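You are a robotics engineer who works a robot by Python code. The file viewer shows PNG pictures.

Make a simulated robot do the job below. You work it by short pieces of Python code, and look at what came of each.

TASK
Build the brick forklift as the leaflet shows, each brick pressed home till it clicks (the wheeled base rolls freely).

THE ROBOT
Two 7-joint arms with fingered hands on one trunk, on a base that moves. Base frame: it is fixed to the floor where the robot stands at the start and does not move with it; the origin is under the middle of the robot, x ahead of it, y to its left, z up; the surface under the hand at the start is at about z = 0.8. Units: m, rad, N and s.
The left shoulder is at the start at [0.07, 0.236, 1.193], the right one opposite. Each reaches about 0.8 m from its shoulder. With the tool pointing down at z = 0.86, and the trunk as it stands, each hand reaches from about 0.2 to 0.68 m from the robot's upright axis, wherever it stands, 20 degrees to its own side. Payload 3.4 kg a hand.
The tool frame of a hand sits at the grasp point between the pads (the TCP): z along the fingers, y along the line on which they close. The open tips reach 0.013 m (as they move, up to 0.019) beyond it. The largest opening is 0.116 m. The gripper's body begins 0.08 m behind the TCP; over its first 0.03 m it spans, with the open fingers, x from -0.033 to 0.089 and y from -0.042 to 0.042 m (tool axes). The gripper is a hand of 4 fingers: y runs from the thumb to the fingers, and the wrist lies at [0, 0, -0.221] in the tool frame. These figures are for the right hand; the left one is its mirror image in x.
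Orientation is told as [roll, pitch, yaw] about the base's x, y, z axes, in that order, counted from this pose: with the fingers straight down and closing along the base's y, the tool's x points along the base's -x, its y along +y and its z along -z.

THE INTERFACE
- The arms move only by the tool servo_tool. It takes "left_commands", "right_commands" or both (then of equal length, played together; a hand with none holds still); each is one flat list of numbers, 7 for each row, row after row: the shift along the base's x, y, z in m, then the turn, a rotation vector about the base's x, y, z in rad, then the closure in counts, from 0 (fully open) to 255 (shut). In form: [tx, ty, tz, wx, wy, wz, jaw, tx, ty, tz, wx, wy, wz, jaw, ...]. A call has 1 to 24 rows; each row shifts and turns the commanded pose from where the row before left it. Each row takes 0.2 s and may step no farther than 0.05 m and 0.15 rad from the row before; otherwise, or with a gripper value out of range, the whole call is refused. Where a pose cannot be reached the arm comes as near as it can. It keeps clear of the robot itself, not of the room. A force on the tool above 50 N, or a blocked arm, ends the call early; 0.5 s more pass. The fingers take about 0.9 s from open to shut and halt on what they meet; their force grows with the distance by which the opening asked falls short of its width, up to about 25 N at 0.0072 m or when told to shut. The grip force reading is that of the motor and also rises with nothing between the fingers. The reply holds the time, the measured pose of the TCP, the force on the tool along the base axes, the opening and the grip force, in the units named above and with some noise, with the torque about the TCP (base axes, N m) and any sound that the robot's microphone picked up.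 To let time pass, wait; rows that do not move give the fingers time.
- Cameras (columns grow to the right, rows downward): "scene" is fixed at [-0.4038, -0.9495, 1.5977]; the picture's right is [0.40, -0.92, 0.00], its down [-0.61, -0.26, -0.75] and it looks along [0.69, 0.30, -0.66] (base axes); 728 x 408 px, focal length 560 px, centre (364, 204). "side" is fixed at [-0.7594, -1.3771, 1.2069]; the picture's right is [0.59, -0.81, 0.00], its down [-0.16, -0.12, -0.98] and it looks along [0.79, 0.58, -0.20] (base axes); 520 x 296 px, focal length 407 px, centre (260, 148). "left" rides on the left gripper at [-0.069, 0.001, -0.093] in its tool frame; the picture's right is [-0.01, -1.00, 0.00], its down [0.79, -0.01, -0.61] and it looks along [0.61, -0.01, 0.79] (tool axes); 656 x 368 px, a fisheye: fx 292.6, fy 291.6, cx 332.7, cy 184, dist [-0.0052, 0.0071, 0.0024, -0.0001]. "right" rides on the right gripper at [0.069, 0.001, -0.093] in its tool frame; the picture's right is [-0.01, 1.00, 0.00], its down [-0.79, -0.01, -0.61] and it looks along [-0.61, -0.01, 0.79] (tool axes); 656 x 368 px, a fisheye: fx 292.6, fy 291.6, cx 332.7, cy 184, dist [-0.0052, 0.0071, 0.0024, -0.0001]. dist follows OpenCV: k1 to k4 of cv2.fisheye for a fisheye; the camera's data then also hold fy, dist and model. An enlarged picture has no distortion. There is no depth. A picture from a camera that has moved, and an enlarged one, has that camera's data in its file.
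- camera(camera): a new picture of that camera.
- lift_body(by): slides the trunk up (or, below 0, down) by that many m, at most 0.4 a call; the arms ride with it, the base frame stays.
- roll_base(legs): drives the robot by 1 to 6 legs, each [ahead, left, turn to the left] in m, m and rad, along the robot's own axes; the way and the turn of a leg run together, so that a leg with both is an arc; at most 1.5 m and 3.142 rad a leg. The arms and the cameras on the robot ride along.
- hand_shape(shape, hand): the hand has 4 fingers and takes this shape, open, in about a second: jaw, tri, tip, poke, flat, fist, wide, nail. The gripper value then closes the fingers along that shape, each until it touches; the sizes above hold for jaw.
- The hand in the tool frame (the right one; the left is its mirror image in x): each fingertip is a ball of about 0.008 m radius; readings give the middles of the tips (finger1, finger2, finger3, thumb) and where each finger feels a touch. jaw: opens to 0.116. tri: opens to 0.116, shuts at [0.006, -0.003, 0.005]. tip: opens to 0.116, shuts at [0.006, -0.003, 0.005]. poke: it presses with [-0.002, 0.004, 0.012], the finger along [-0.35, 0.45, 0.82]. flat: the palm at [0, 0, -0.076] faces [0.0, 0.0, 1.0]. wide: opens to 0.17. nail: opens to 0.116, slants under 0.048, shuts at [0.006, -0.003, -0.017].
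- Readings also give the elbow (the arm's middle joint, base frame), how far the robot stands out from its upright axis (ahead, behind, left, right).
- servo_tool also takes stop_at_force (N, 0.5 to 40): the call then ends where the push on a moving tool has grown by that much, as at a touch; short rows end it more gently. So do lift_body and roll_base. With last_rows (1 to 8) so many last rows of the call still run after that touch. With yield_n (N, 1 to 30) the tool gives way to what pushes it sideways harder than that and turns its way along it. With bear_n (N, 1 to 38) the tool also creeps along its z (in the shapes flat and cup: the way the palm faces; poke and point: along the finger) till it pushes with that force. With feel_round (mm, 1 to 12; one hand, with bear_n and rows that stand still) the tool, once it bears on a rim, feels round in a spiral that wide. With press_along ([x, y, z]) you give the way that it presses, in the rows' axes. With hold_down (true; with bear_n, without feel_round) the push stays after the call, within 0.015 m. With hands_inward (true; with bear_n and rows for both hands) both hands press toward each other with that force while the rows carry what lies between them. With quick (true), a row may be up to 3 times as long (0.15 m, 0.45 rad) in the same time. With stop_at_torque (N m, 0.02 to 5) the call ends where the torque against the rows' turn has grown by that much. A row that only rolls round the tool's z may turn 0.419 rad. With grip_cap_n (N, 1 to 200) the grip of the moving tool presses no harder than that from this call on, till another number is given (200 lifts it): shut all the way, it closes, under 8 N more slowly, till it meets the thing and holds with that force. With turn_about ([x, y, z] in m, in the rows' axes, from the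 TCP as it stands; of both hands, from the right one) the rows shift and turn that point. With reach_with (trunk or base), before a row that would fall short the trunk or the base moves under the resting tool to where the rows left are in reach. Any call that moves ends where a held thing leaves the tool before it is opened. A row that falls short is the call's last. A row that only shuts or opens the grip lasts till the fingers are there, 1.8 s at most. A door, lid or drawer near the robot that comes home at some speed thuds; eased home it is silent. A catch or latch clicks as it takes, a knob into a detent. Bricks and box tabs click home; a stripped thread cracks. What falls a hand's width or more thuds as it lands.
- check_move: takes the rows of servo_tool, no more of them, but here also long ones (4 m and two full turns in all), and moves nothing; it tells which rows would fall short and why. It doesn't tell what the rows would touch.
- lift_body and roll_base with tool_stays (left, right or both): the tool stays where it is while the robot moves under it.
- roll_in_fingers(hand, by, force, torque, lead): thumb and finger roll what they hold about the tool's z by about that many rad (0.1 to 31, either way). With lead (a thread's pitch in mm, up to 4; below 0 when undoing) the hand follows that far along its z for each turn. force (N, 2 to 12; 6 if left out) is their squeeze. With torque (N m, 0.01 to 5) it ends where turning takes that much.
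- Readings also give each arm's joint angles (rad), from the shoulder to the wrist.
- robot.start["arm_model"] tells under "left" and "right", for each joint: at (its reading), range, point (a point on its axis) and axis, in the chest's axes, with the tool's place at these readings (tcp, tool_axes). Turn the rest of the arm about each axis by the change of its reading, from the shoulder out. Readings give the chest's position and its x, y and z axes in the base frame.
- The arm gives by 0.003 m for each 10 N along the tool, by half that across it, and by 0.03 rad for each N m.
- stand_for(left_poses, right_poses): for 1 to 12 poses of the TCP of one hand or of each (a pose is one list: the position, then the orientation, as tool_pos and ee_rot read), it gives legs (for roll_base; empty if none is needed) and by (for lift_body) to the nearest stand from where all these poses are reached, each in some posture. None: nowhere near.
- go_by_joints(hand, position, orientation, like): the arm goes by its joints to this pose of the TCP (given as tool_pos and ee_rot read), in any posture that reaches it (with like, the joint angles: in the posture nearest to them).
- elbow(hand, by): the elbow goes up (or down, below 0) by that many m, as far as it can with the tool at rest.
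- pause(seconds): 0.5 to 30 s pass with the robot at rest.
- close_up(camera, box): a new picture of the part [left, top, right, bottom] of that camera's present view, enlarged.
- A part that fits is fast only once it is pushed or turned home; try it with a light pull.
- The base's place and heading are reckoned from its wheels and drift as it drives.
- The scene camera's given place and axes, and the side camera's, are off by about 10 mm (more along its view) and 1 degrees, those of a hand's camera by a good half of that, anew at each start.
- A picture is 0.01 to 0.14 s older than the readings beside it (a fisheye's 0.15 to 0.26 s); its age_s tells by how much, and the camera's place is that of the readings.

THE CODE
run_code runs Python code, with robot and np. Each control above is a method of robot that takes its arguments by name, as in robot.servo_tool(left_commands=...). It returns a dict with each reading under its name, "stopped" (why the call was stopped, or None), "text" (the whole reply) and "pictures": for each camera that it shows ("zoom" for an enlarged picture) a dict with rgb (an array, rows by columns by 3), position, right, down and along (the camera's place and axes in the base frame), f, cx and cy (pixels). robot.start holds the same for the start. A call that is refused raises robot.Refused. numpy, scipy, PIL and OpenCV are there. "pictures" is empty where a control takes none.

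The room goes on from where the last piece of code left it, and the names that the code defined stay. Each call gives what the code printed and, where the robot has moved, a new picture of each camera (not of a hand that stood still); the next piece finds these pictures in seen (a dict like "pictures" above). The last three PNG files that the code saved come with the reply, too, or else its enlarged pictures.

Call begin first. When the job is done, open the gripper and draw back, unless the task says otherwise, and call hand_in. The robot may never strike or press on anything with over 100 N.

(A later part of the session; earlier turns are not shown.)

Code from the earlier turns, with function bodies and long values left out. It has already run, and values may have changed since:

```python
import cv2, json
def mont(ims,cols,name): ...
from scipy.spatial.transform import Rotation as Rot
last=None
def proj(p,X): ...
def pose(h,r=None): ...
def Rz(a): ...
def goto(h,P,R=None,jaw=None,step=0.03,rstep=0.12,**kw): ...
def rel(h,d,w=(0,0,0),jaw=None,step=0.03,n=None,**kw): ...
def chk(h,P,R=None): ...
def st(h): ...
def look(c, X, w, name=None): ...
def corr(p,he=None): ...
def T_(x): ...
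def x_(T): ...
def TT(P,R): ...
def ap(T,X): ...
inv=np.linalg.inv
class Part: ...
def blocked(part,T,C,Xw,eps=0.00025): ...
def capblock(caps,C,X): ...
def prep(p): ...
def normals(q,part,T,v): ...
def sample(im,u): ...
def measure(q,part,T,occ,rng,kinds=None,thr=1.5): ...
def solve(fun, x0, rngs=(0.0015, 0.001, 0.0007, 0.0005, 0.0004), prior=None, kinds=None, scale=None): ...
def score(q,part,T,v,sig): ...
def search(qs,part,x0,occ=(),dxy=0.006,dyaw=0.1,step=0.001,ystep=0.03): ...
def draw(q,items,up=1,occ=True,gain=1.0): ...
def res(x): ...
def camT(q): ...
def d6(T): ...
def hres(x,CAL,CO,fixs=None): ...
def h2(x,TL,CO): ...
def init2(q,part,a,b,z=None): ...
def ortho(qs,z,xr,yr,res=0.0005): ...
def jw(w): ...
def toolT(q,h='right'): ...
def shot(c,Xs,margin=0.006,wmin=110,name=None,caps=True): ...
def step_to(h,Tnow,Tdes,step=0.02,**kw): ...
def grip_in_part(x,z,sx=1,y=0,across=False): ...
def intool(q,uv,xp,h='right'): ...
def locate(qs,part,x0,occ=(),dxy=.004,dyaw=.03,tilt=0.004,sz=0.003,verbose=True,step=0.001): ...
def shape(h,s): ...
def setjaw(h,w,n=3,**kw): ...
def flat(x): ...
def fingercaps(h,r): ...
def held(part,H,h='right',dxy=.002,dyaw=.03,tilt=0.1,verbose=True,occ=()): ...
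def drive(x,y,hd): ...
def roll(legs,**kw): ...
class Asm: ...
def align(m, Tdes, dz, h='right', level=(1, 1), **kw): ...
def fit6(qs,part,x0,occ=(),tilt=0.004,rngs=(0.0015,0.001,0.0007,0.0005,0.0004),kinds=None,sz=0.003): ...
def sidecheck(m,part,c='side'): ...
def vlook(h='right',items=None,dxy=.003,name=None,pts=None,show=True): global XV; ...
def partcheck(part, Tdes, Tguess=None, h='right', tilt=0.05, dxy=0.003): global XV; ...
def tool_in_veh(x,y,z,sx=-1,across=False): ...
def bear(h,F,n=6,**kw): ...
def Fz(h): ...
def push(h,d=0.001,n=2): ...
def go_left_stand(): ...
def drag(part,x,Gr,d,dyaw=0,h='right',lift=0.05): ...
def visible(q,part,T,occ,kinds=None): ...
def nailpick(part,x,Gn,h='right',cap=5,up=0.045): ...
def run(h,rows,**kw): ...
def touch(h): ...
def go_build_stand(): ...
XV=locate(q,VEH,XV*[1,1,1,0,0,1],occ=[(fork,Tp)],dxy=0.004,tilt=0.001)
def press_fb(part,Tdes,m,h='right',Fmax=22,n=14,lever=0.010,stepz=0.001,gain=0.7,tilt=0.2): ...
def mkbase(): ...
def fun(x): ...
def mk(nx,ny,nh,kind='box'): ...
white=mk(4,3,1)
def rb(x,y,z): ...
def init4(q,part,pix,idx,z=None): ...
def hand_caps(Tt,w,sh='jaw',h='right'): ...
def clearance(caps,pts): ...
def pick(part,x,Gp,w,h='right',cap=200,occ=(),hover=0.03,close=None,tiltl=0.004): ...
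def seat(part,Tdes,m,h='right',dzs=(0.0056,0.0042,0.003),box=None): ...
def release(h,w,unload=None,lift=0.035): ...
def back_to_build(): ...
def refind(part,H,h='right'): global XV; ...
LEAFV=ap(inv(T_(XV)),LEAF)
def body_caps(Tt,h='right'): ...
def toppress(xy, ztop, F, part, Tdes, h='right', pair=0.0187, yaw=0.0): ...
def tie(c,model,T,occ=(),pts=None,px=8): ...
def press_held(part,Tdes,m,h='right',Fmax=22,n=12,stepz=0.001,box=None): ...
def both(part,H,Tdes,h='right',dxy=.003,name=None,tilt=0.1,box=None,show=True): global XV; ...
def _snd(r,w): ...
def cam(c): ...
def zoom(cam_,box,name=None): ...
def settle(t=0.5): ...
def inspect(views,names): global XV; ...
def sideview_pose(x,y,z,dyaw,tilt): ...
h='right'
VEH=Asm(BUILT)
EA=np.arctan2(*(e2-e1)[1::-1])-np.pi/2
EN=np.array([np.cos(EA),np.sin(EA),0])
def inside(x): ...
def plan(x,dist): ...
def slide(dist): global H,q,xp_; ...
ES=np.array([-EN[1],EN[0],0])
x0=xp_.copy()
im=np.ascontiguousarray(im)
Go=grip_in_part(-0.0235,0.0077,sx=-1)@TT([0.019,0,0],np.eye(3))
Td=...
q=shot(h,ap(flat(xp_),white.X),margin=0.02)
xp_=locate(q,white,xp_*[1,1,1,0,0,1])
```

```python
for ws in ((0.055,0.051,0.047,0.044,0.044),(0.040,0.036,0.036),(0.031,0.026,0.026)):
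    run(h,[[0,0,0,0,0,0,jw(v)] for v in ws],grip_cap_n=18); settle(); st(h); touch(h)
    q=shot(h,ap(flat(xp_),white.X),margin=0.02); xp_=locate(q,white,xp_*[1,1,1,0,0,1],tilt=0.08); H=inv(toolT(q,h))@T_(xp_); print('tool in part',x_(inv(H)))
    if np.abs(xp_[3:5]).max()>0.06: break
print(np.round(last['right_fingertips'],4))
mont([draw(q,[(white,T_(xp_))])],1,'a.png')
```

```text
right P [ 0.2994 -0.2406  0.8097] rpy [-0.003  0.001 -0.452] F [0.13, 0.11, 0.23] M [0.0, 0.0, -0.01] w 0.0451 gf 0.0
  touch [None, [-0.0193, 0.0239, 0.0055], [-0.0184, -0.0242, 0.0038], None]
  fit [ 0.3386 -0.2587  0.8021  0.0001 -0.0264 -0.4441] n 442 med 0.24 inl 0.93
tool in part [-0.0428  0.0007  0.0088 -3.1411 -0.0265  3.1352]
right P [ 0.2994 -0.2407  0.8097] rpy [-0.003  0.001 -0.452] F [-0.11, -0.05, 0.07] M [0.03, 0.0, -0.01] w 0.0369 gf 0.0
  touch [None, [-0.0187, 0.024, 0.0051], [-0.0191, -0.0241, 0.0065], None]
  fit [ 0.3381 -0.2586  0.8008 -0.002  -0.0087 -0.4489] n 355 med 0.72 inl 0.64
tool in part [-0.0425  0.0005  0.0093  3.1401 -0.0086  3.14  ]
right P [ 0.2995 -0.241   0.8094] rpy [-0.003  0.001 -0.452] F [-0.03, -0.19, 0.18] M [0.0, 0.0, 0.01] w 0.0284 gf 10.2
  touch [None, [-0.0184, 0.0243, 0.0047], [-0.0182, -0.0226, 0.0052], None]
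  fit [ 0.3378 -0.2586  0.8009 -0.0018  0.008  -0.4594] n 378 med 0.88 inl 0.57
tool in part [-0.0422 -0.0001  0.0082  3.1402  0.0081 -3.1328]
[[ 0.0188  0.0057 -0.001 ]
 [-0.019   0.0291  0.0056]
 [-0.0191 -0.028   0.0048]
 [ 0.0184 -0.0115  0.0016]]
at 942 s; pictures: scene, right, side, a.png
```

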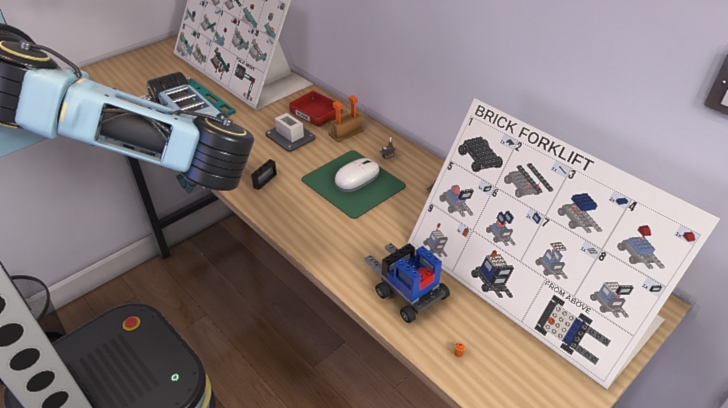

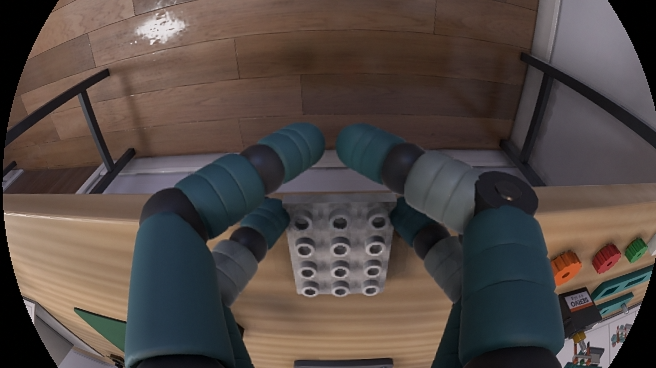

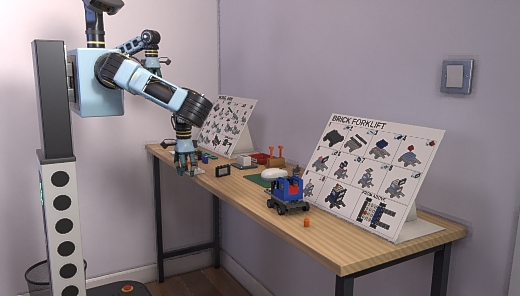

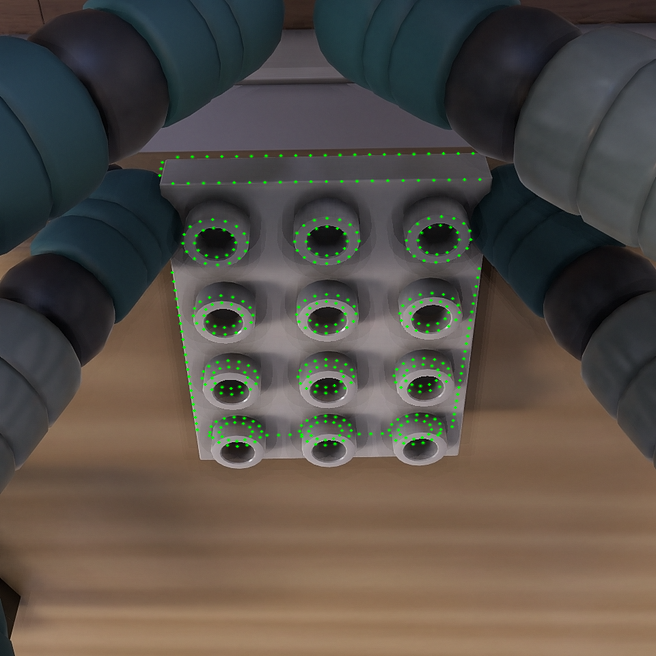

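```python
def fit_pitch(q,part,T0,piv,angs,axis=(0,1,0),occ=()):
    best=None
    for a in angs:
        T=T0@TT(piv,Rot.from_rotvec(np.array(axis)*a).as_matrix())@TT(-np.array(piv),np.eye(3))
        x,i=fit6([q],part,x_(T),occ,tilt=0.1)
        s=i['inl']*i['n']
        if best is None or s>best[0]: best=(s,x,i)
    print('  fit',best[1],'n',best[2]['n'],'med %.2f inl %.2f'%(best[2]['med'],best[2]['inl']))
    return best[1]
PIV=[-0.0235,0,0.0032]
xp_=fit_pitch(q,white,flat(xp_),PIV,np.arange(-0.16,0.01,0.03)); H=inv(toolT(q,h))@T_(xp_); print('tool in part',x_(inv(H)))
def heldp(H,angs=(-0.03,0,0.03),occ=()):
    Tg=TT(*pose(h))@H; q=shot(h,ap(Tg,white.X),margin=0.008)
    x=fit_pitch(q,white,toolT(q,h)@H,PIV,angs,occ=occ); H2=inv(toolT(q,h))@T_(x); print('  tool in part',x_(inv(H2)),'w',last[h+'_gripper_width'],'gf',last[h+'_finger_force'])
    return H2,q
rel(h,[0,0,0.002],n=6); settle(1.0); H,q=heldp(H,np.arange(-0.03,0.16,0.03))
settle(4.0); H,q=heldp(H,np.arange(-0.03,0.1,0.03)); touch(h)
mont([draw(q,[(white,toolT(q,h)@H)])],1,'a.png')
```

```text
fit [ 0.3389 -0.2588  0.8028 -0.     -0.077  -0.4482] n 432 med 0.22 inl 0.90
tool in part [-0.0425  0.0001  0.0099 -3.1411 -0.077   3.1391]
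  fit [ 0.3377 -0.2615  0.804  -0.002  -0.1152 -0.4484] n 430 med 0.25 inl 0.85
  tool in part [-0.0421  0.0008  0.0122  3.1402 -0.1147  3.1382] w 0.0272 gf 0.1
  fit [ 0.3375 -0.2611  0.8036 -0.0045 -0.0838 -0.4511] n 430 med 0.27 inl 0.85
  tool in part [-0.0424  0.0006  0.0114  3.1377 -0.0836  3.1408] w 0.0279 gf 0.0
  touch [None, [-0.0192, 0.0239, 0.0063], [-0.0182, -0.0235, 0.0058], None]
at 949 s; pictures: scene, side, a.png
```

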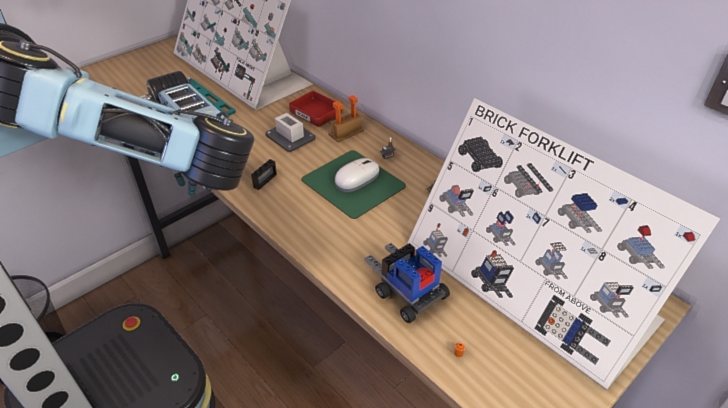

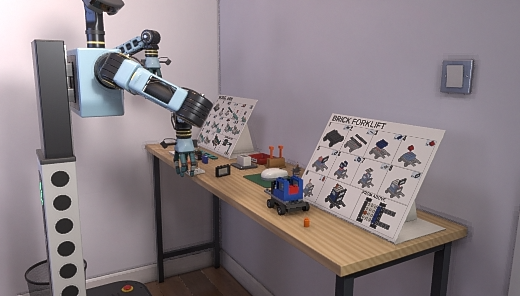

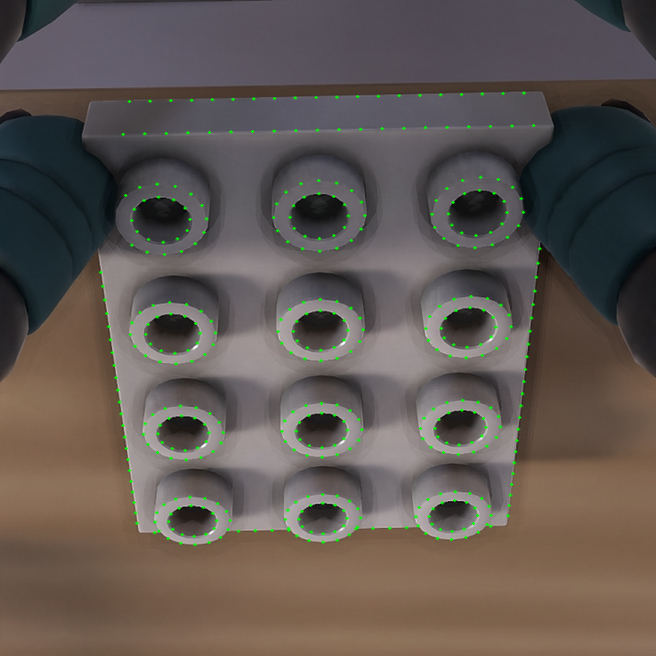

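```python
rel(h,[0,0,-0.0008],n=4); settle()
run(h,[[0,0,0,0,0,0,jw(v)] for v in (0.030,0.034,0.038,0.042,0.046,0.050,0.054,0.054)]); settle(1.0); touch(h)
q=shot(h,ap(flat(xp_),white.X),margin=0.02); x0=xp_*[1,1,0,0,0,1]; x0[2]=0.8016; xp_=locate(q,white,x0,tilt=0.03); print('inside',inside(xp_),'tool in part',x_(inv(T_(xp_))@toolT(q,h)))
mont([draw(q,[(white,T_(xp_))])],1,'a.png')
```

```text
touch [None, [-0.0195, 0.0241, 0.0036], [-0.019, -0.0246, 0.0046], None]
  fit [ 0.3372 -0.261   0.8028 -0.0029  0.0083 -0.4508] n 438 med 0.23 inl 0.92
inside 0.01269107999419048 tool in part [-0.0428  0.0005  0.0079  3.1392  0.0085  3.1401]
at 955 s; pictures: scene, right, side, a.png
```

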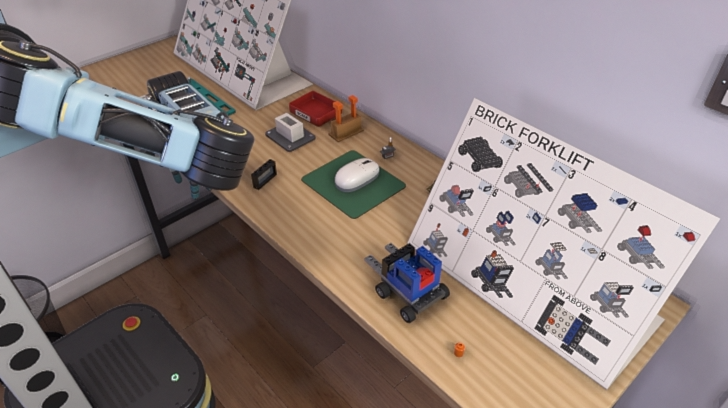

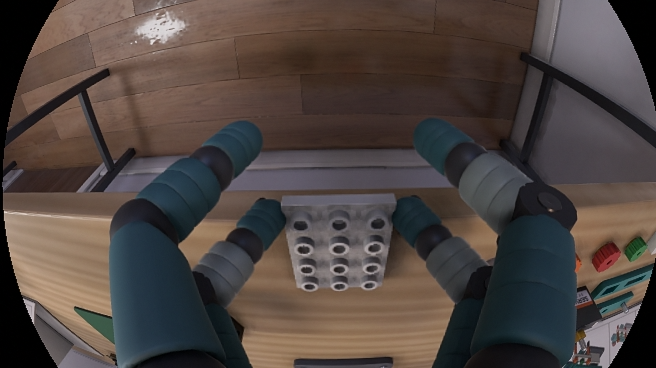

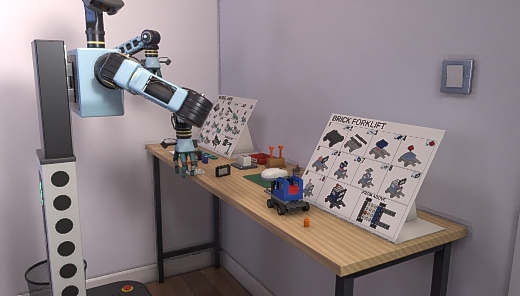

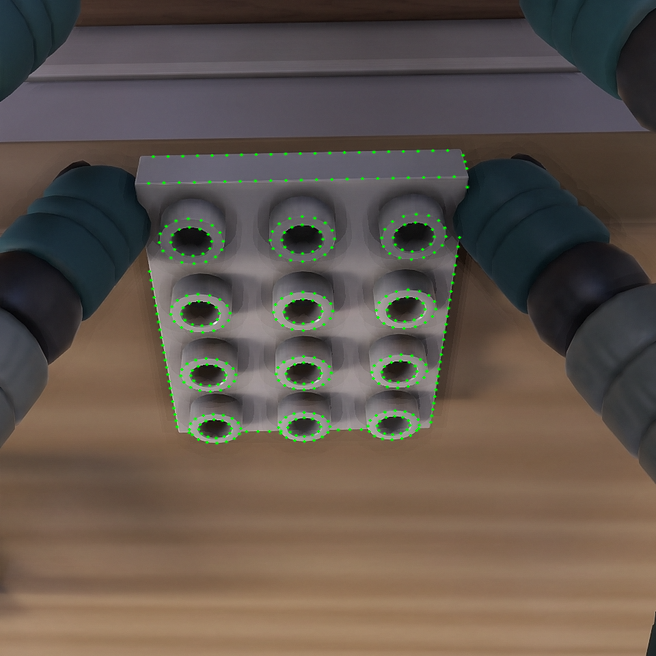

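```python
run(h,[[0,0,0,0,0,0,jw(v)] for v in (0.058,0.062,0.066,0.066)]); settle(); touch(h); print(np.round(last['right_fingertips'],4))
q=shot(h,ap(flat(xp_),white.X),margin=0.02); xp_=locate(q,white,xp_*[1,1,1,0,0,1]); 
Go=grip_in_part(-0.0235,0.0070,sx=-1)@TT([0.019,0,0],np.eye(3))
step_to(h,toolT(q,h),flat(xp_)@Go,step=0.001,stop_at_force=2); settle()
q=shot(h,ap(flat(xp_),white.X),margin=0.02); xp_=locate(q,white,xp_*[1,1,1,0,0,1]); print('inside',inside(xp_),'tool in part',x_(inv(T_(xp_))@toolT(q,h)))
run(h,[[0,0,0,0,0,0,jw(v)] for v in (0.058,0.052,0.046,0.040,0.032,0.024,0.016,0.010,0.010,0.010)],grip_cap_n=18); settle(1.0); st(h); touch(h); print(np.round(last['right_fingertips'],4))
H=inv(toolT(q,h))@T_(xp_); H,q=heldp(H,np.arange(-0.2,0.04,0.03))
mont([draw(q,[(white,toolT(q,h)@H)])],1,'a.png')
```

```text
touch None
[[ 0.0189  0.041   0.0049]
 [-0.0199  0.0413  0.0042]
 [-0.0189 -0.0404  0.004 ]
 [ 0.0189 -0.0408  0.0049]]
  fit [ 0.3373 -0.2609  0.8023 -0.0001 -0.0037 -0.4512] n 452 med 0.22 inl 0.94
  move mm [ 0.0677 -0.4907 -1.7606] mrad [ 0.6165 -0.1123  1.0164]
  fit [ 0.3385 -0.2598  0.8017 -0.0004 -0.0031 -0.4509] n 454 med 0.22 inl 0.93
inside 0.013322407818333491 tool in part [-0.0424  0.0001  0.007  -3.1406 -0.0032  3.1403]
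right P [ 0.3009 -0.2431  0.8085] rpy [-0.005  0.001 -0.452] F [-0.02, -0.25, -0.14] M [-0.01, -0.01, 0.01] w 0.0225 gf 18.1
  touch [None, [-0.0194, 0.0234, 0.0055], [-0.0187, -0.0237, 0.0045], None]
[[ 0.0191  0.0012  0.0001]
 [-0.0194  0.0284  0.0052]
 [-0.0186 -0.0292  0.0053]
 [ 0.0187 -0.0106  0.0011]]
  fit [ 0.3386 -0.2603  0.8021 -0.0007 -0.0279 -0.4507] n 437 med 0.25 inl 0.85
  tool in part [-0.0424  0.0006  0.0078 -3.141  -0.0281  3.1401] w 0.0225 gf 18.1
at 973 s; pictures: scene, right, side, a.png
```

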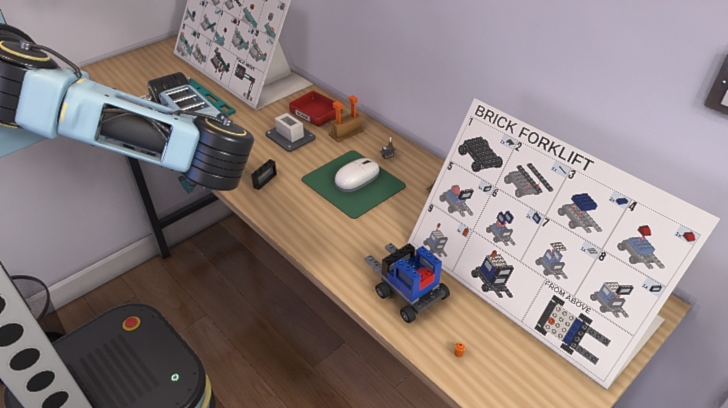

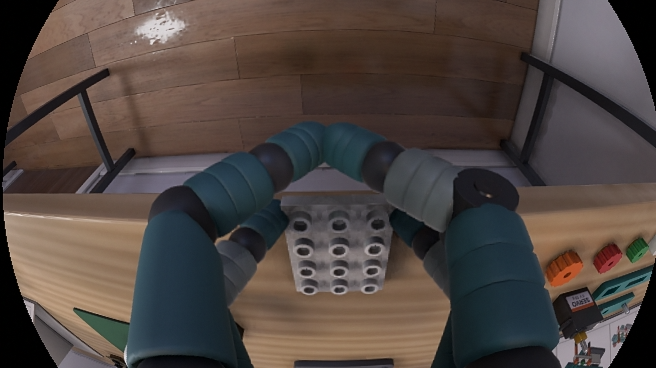

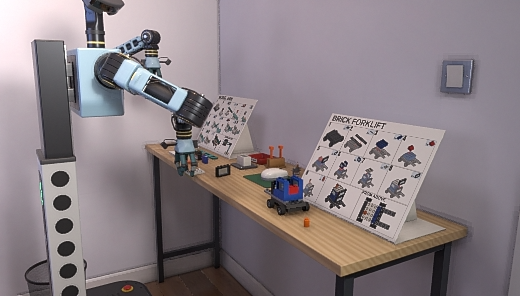

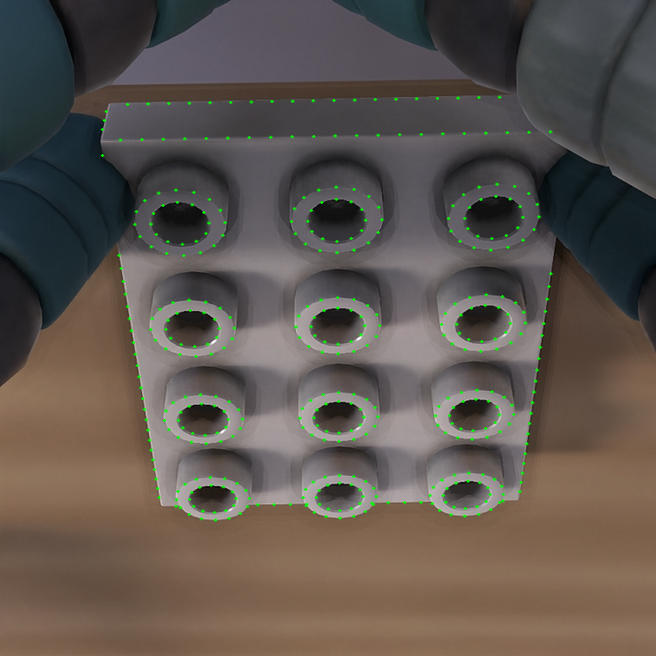

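```python
rel(h,[0,0,0.003],n=6); settle(1.0); H,q=heldp(H,np.arange(-0.03,0.1,0.03))
settle(5.0); H,q=heldp(H,np.arange(-0.03,0.1,0.03))
settle(10.0); H,q=heldp(H,np.arange(-0.03,0.1,0.03)); touch(h)
mont([draw(q,[(white,toolT(q,h)@H)])],1,'a.png')
```

```text
fit [ 0.3368 -0.26    0.8057 -0.0017 -0.0261 -0.4501] n 438 med 0.22 inl 0.86
  tool in part [-0.0424  0.0006  0.0078 -3.1412 -0.0257  3.1402] w 0.0225 gf 17.6
  fit [ 0.3368 -0.2601  0.8057 -0.0019 -0.0259 -0.4502] n 437 med 0.23 inl 0.87
  tool in part [-0.0425  0.0006  0.0078 -3.1415 -0.0254  3.1403] w 0.0225 gf 18.0
  fit [ 0.3368 -0.26    0.8057 -0.0018 -0.0258 -0.4501] n 438 med 0.23 inl 0.86
  tool in part [-0.0424  0.0006  0.0078 -3.1413 -0.0255  3.1402] w 0.0225 gf 18.4
  touch [None, [-0.0193, 0.024, 0.0057], [-0.0189, -0.024, 0.0042], None]
at 995 s; pictures: scene, side, a.png
```

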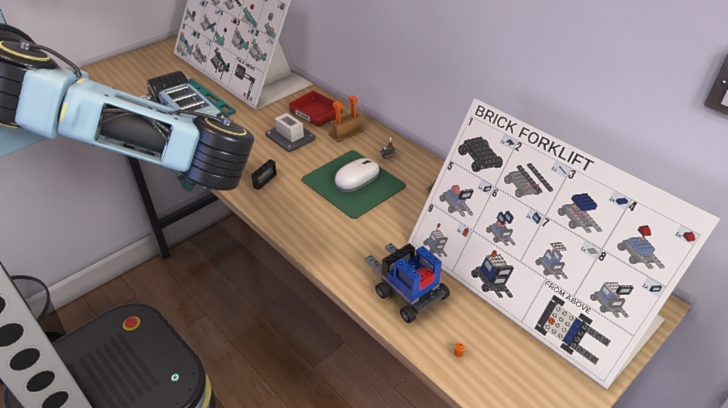

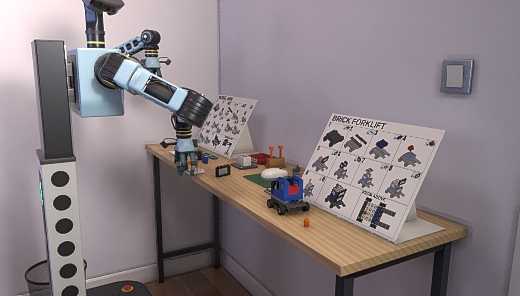

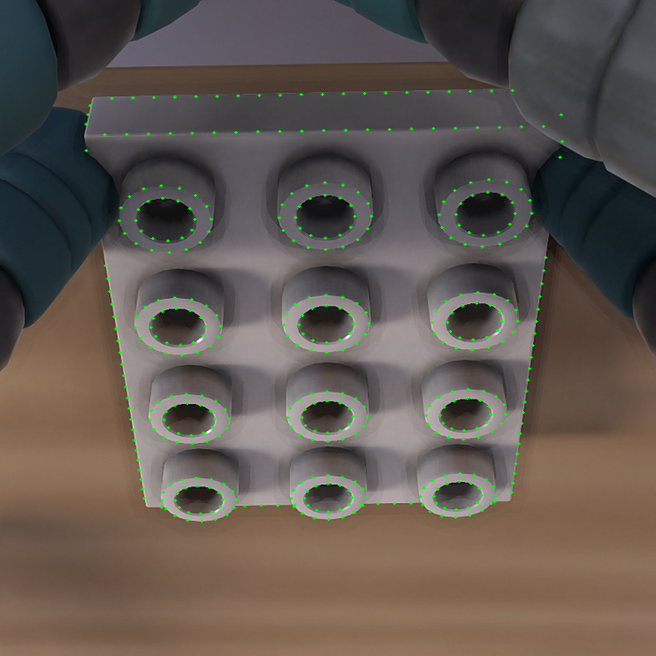

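```python
rel(h,[0,0,0.02],n=6); rel(h,EN*0.04+[0,0,0.03],n=8); rel(h,[0,0,0.085],n=10); settle(); H,q=heldp(H); st(h)
back_to_build(); settle(); H,q=heldp(H); st(h)
Tp=TT(*pose(h))@H; print('plate in vehicle',x_(inv(T_(XV))@Tp))
```

```text
fit [ 0.3733 -0.2773  0.9399 -0.0014 -0.0174 -0.451 ] n 434 med 0.25 inl 0.88
  tool in part [-0.0424  0.0006  0.0076 -3.1413 -0.017   3.1406] w 0.0225 gf 17.5
right P [ 0.3368 -0.2602  0.9458] rpy [-0.005  0.001 -0.452] F [0.01, 0.01, -0.02] M [0.01, 0.0, 0.0] w 0.0225 gf 17.5
robot [-0.1612, -0.5502, -0.428] None right_touch: [-, [-0.0194, 0.0241, 0.0052], [-0.019, -0.0239, 0.0048], -]
  fit [ 0.162  -0.8317  0.9386 -0.0027 -0.0178 -0.4534] n 432 med 0.23 inl 0.85
  tool in part [-0.0424  0.0005  0.0076  3.1413 -0.0169  3.141 ] w 0.0225 gf 18.3
right P [ 0.1239 -0.8129  0.9461] rpy [-0.004  0.002 -0.457] F [-0.33, -0.03, -0.18] M [0.0, 0.04, 0.03] w 0.0225 gf 18.3
plate in vehicle [-0.0466 -0.0082  0.1057 -0.0074 -0.0109 -1.5015]
at 1009 s; pictures: scene, right, left, side, 1653_zoom.png, 1657_zoom.png
```

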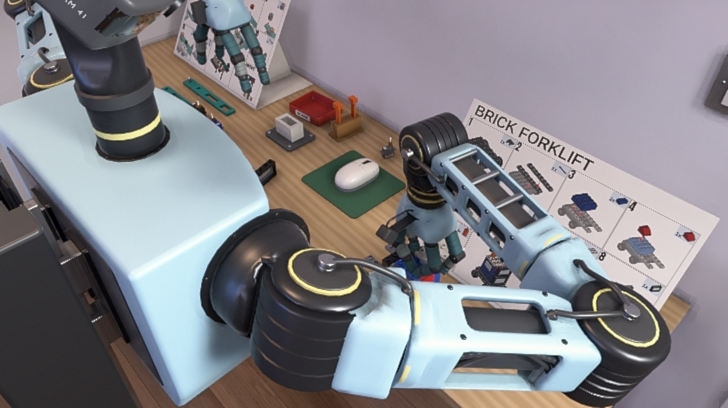

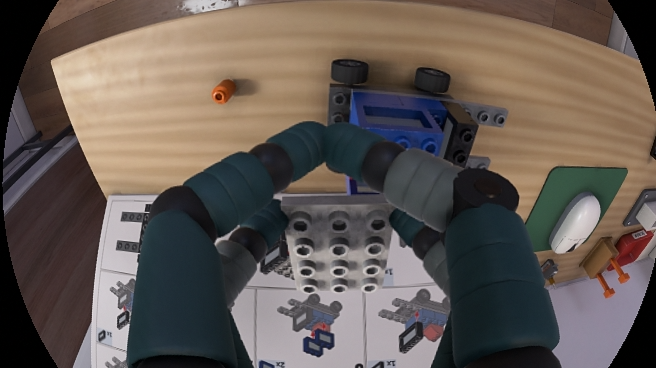

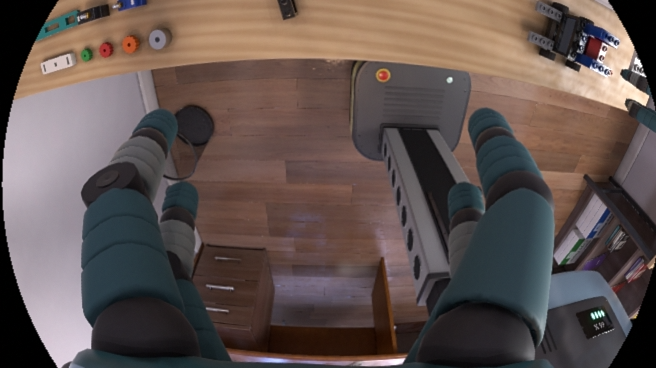

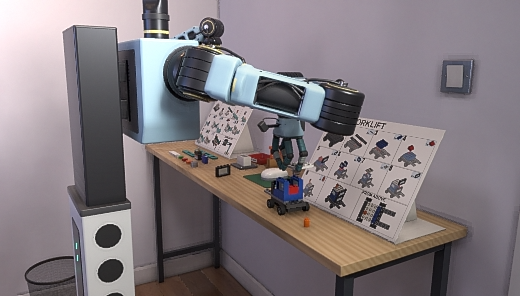

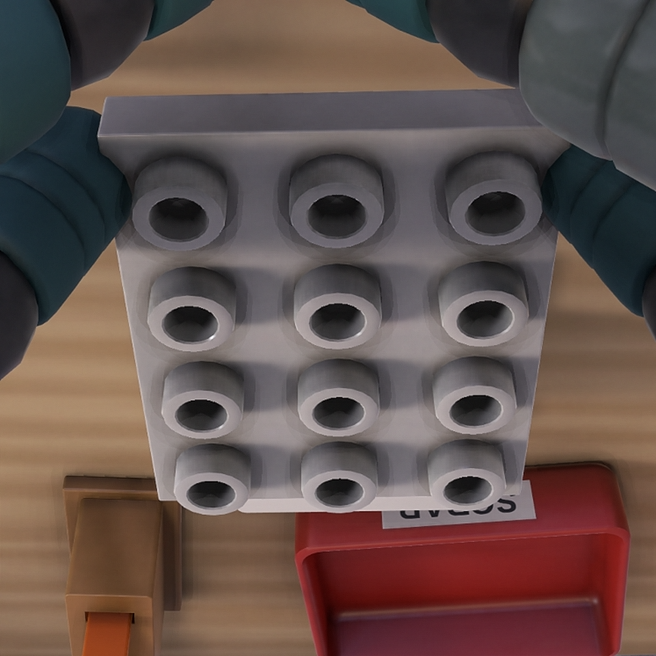

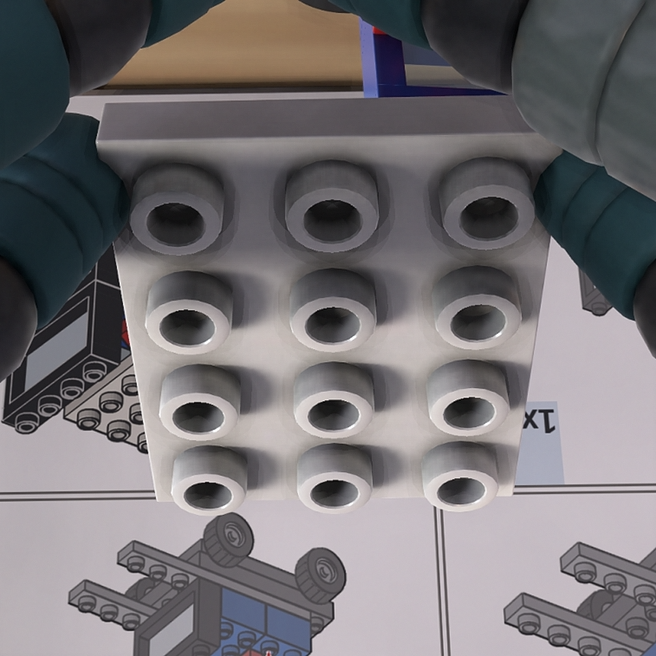

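```python
RF=TT([-0.008,0,0.064],Rz(-np.pi/2))
q=refind(white,H); im0=draw(q,[(VEH,T_(XV))],gain=1.4)
Tw=flat(XV)@TT([0,0,0.028],np.eye(3))@RF@inv(H)
print(clearance(hand_caps(inv(flat(XV))@Tw,0.045)+body_caps(inv(flat(XV))@Tw),LEAFV))
goto(h,Tw[:3,3]+[0,0,0.012],Tw[:3,:3],step=0.008,stop_at_force=3); goto(h,Tw[:3,3],step=0.006,stop_at_force=3); settle()
m=both(white,H,RF,dxy=0.004); mont([im0,m['im']],2,'a.png')
```

```text
fit [ 0.1733 -0.7913  0.832  -0.0052 -0.0004  1.0384] n 624 med 0.32 inl 0.94
[182.5 202.4 150.3 170.2 153.8 176.8 185.9 209.  191.3 274. ]
  fit [ 0.169  -0.7974  0.9234 -0.0004  0.011  -0.5261] n 431 med 0.21 inl 0.91
  fit [ 0.1726 -0.7912  0.8331 -0.0022 -0.0009  1.0385] n 468 med 0.31 inl 0.89
  part off its seat (vehicle axes) mm [ 0.86 -0.2  26.31] mrad [13.1  1.4  6.2]
at 1017 s; pictures: scene, right, side, a.png
```

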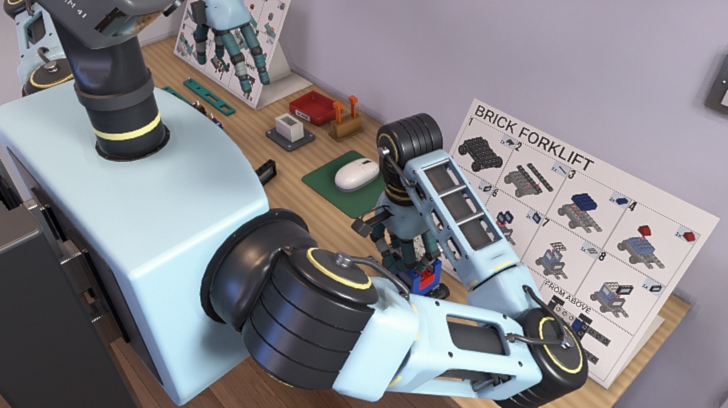

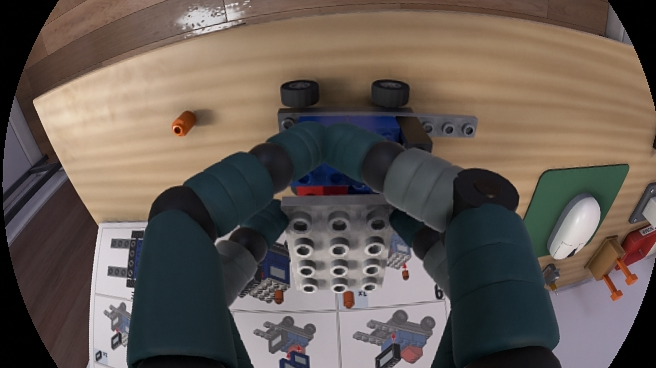

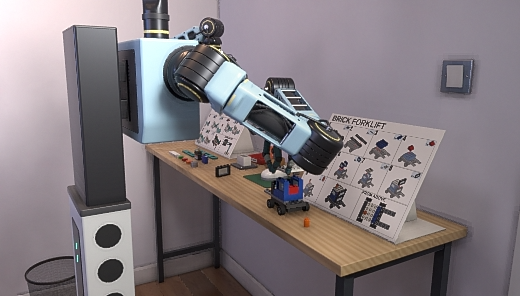

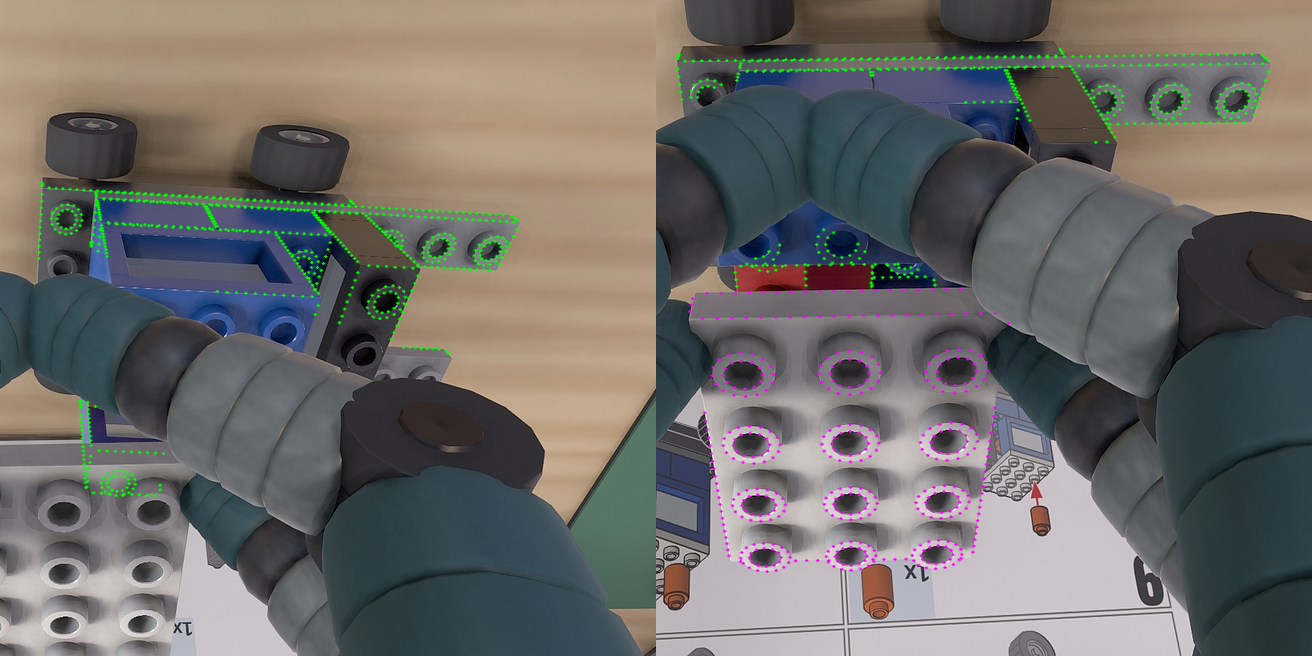

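```python
print({k:v for k,v in last.items() if 'elbow' in k})
align(m,RF,0.014,step=0.003,stop_at_force=3); settle(); m=both(white,m['H'],RF,show=False)
align(m,RF,0.008,step=0.002,stop_at_force=3); settle(); m=both(white,m['H'],RF,show=True); st(h)
align(m,RF,0.006,step=0.001,stop_at_force=3); settle(); m=both(white,m['H'],RF,show=True); st(h)
print({k:v for k,v in last.items() if 'elbow' in k})
try:
    q2=tie('side',VEH,m['Tv'],[(white,m['Tp'])],pts=np.r_[ap(m['Tv'],VEH.X),ap(m['Tp'],white.X)],px=20); ims=[m['im'],draw(q2,[(VEH,m['Tv']),(white,m['Tp'])],up=1.6,gain=1.3)]
except Exception as e: print(e); ims=[m['im']]
mont(ims,2,'a.png')
```

```text
{'left_elbow': [0.1836, -0.1584, 1.2203], 'right_elbow': [-0.0622, -0.9871, 1.0462]}
  move mm [ -0.5374  -0.3734 -12.869 ] mrad [ -5.4523 -12.0257  -6.2165]
  part off its seat (vehicle axes) mm [ 0.3   0.94 14.2 ] mrad [-2.8 -2.2 -3.9]
  move mm [ 0.5985 -0.8636 -6.0819] mrad [-0.5117  3.5458  3.9217]
  fit [ 0.1685 -0.7983  0.9056  0.0042 -0.0027 -0.536 ] n 436 med 0.21 inl 0.93
  fit [ 0.1725 -0.7917  0.8331  0.0001  0.0002  1.038 ] n 265 med 0.25 inl 0.88
  part off its seat (vehicle axes) mm [0.31 0.05 8.51] mrad [-2.7 -4.5 -3.2]
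right P [ 0.1334 -0.7769  0.9129] rpy [ 0.005  0.003 -0.536] F [-0.29, 0.17, -0.2] M [0.02, 0.02, 0.01] w 0.0225 gf 17.8
  move mm [-0.1517 -0.3958 -2.3955] mrad [-2.4574  4.6354  3.2241]
  fit [ 0.1678 -0.7987  0.9024 -0.0028  0.006  -0.534 ] n 434 med 0.23 inl 0.92
  fit [ 0.1722 -0.7915  0.8326  0.0014 -0.0002  1.0399] n 267 med 0.24 inl 0.92
  part off its seat (vehicle axes) mm [-0.41  0.26  5.73] mrad [ 4.6  3.  -3.1]
right P [ 0.1339 -0.7776  0.9107] rpy [-0.003  0.01  -0.536] F [0.08, 0.07, -0.27] M [0.01, -0.03, 0.01] w 0.0225 gf 17.9
{'left_elbow': [0.1836, -0.1584, 1.2203], 'right_elbow': [-0.0701, -0.9868, 1.0426]}
  tied side n 884 med 0.60 inl 0.73
at 1031 s; pictures: scene, right, side, a.png
```

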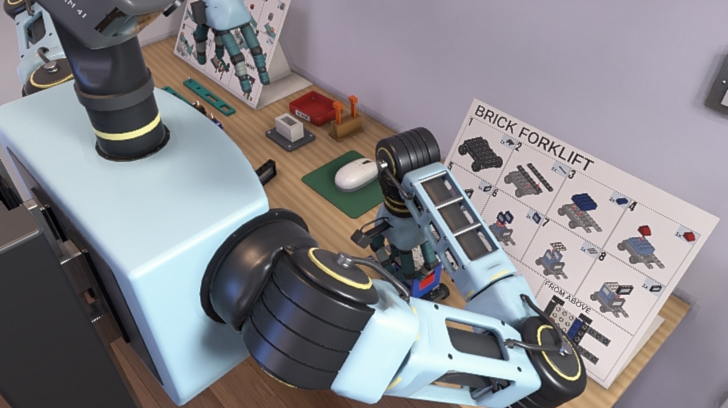

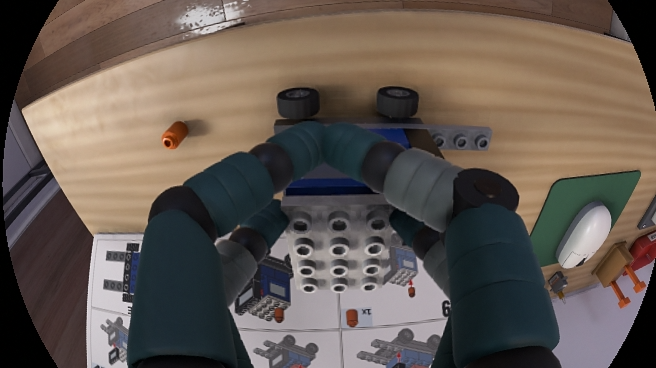

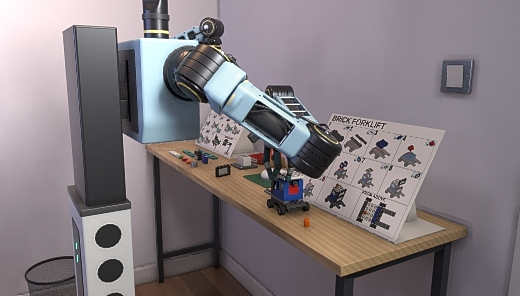

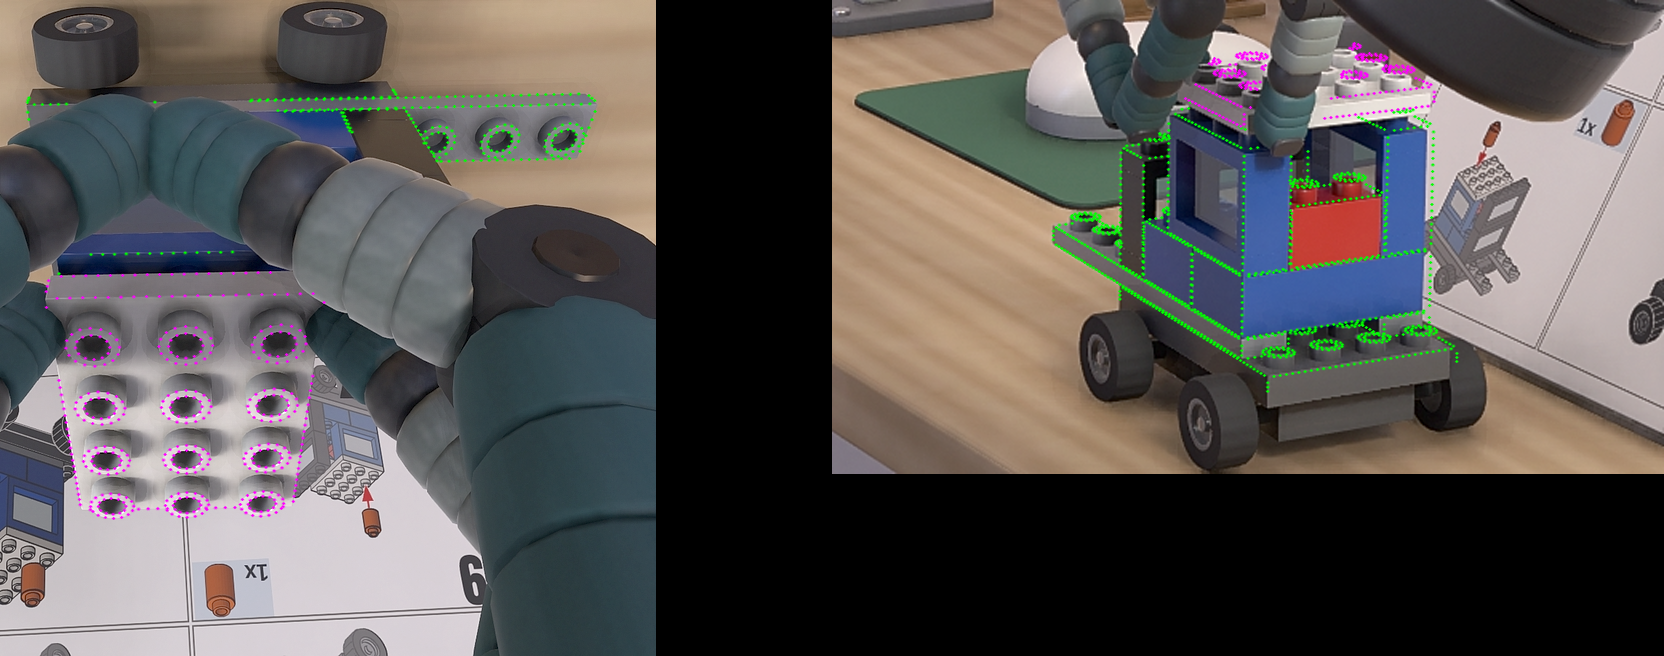

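```python
m=seat(white,RF,m,dzs=(0.0046,0.0036,0.0028,0.0022)); st(h); print(x_(inv(m['H'])))
def side6(c,part,Tdes_guess,m):
    q2=tie(c,VEH,m['Tv'],[(part,m['Tp'])],pts=np.r_[ap(m['Tv'],VEH.X),ap(m['Tp'],part.X)],px=8)
    A=inv(m['Tv'])@m['Tp']
    xv,i=solve(lambda x:[(q2,VEH,T_(x),[(part,T_(x)@A)])],x_(m['Tv']),rngs=(0.002,0.0015,0.001,0.0008),prior=lambda x:(x-x_(m['Tv']))/np.array([.03,.03,.03,.02,.02,.03]))
    Tv=T_(xv); print('  side fit',xv-x_(m['Tv']),i['med'],i['inl'])
    return draw(q2,[(VEH,Tv),(part,Tv@A)],up=1.6,gain=1.3),q2,Tv
im,q2,Tv2=side6('side',white,RF,m)
mont([m['im'],im],2,'a.png')
```

```text
move mm [ 0.3622  0.1051 -1.1273] mrad [ 0.012  -0.0023  3.1085]
  part off its seat (vehicle axes) mm [-0.02 -0.14  4.9 ] mrad [5.7 4.  5.1]
   F [ 0.2  0.2 -0. ]
  move mm [-0.004   0.2715 -1.3016] mrad [-0.0237 -0.0027 -5.1078]
  part off its seat (vehicle axes) mm [-0.15 -0.51  4.21] mrad [ 0.7 -1.3 -1.3]
   F [ 0.7 -0.1  3.2]
right P [ 0.1336 -0.7761  0.9077] rpy [-0.004  0.009 -0.536] F [0.69, -0.11, 3.21] M [0.0, -0.06, -0.02] w 0.0225 gf 17.7
[-0.0426  0.0006  0.0068 -3.1384 -0.0062  3.1414]
  tied side n 853 med 0.58 inl 0.78
  side fit [ 0.026   0.0164 -0.0098  0.0064 -0.0082  0.0149] 0.3588329624444089 0.8972457627118644
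at 1039 s; pictures: scene, side, a.png
```

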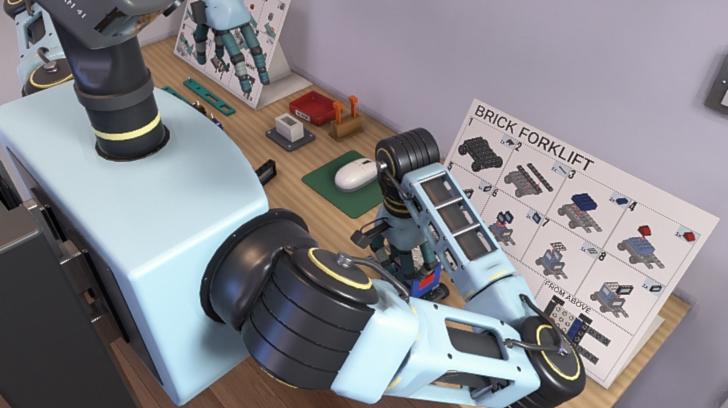

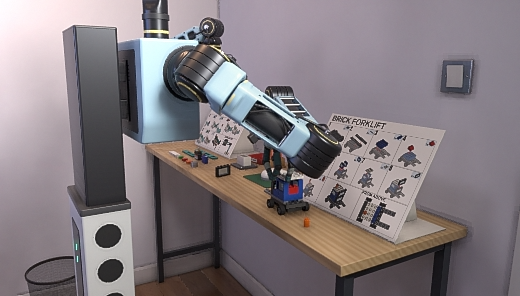

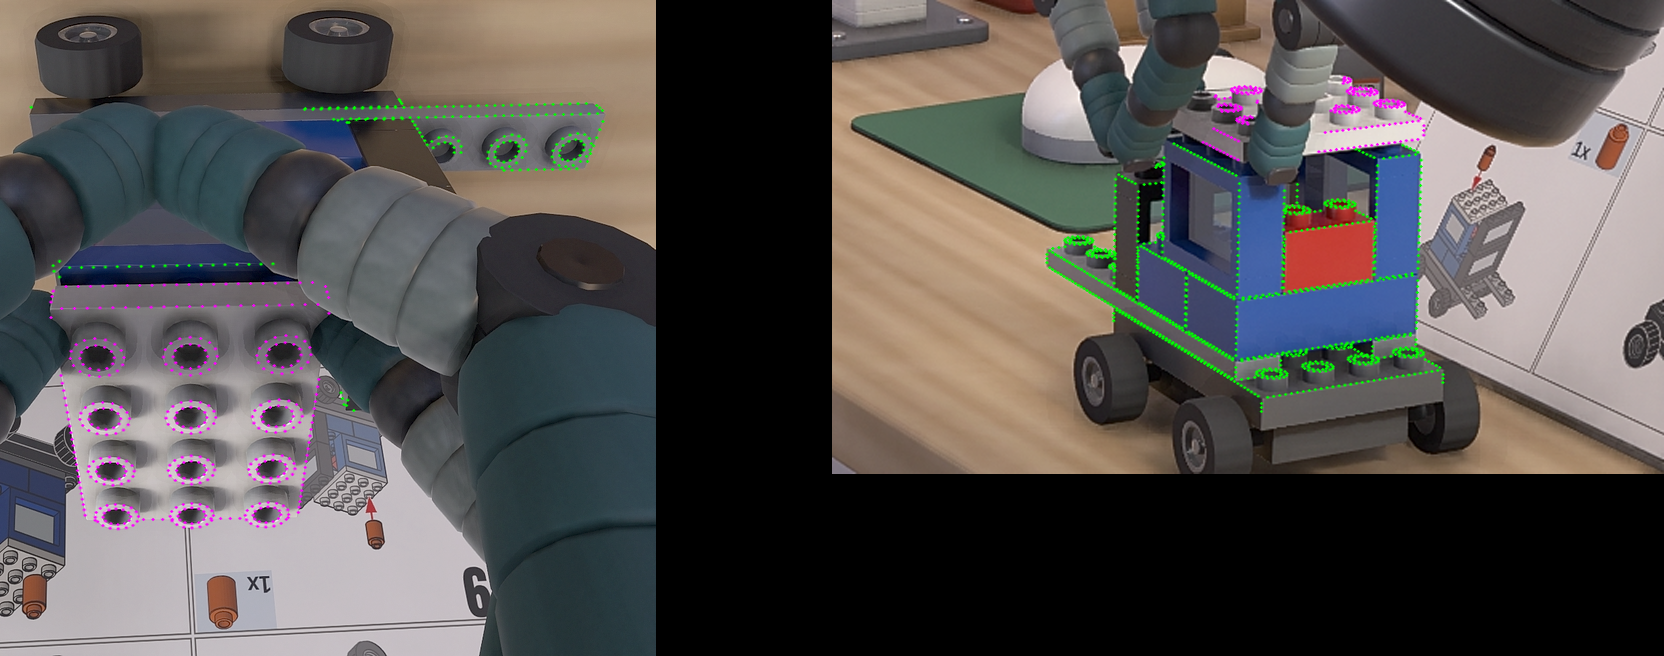

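```python
def joint(part,Tdes,m,c='side'):
    im,q2,Tv2=side6(c,part,Tdes,m)
    A0=inv(m['Tv'])@m['Tp']; xa=x_(m['Tv']); xb=x_(Tv2)
    def A(x): return TT(A0[:3,3]+x[:3],Rot.from_rotvec(x[3:6]).as_matrix()@A0[:3,:3])
    def fun(x):
        Ta=T_(x[6:12]); Tb=T_(x[12:18]); a=A(x)
        return [(m['q'],VEH,Ta,[(part,Ta@a)]),(m['q'],part,Ta@a,[(VEH,Ta)]),(q2,VEH,Tb,[(part,Tb@a)]),(q2,part,Tb@a,[(VEH,Tb)])]
    x,i=solve(fun,np.r_[np.zeros(6),xa,xb],rngs=(0.001,0.0008,0.0006),prior=lambda x:np.r_[(x[9:11])/0.004,(x[12:18]-xb)/np.array([.03,.03,.03,.02,.02,.03])])
    a=A(x); e=d6(inv(Tdes)@a); e=np.r_[Tdes[:3,:3]@e[:3],Tdes[:3,:3]@e[3:]]
    print('  joint: off seat mm',(e[:3]*1000).round(2),'mrad',(e[3:]*1000).round(1),'sd',(i['sd'][:3]*1000).round(2),'med %.2f inl %.2f'%(i['med'],i['inl']))
    Ta=T_(x[6:12]); Tb=T_(x[12:18])
    return dict(m,Tv=Ta,Tp=Ta@a,H=inv(m['Tt'])@Ta@a,e=e,im2=draw(q2,[(VEH,Tb),(part,Tb@a)],up=1.6,gain=1.3),q2=q2,Tb=Tb)
mj=joint(white,RF,m)
zq=shot('side',ap(mj['Tb'],np.array([[-0.032,0.032,0.055],[-0.032,-0.032,0.075],[0.016,0.032,0.075]])),margin=0.002,wmin=40)
mont([cv2.resize(zq['rgb'],None,fx=2,fy=2,interpolation=cv2.INTER_CUBIC)],1,'a.png')
```

```text
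tied side n 859 med 0.58 inl 0.78
  side fit [ 0.026   0.0166 -0.0098  0.0079 -0.0089  0.0162] 0.3642100522806611 0.9049630411826821
  joint: off seat mm [-0.21 -0.54  4.24] mrad [-1.  -2.1 -0.6] sd [0.13 0.11 0.1 ] med 0.32 inl 0.89
at 1044 s; pictures: a.png
```

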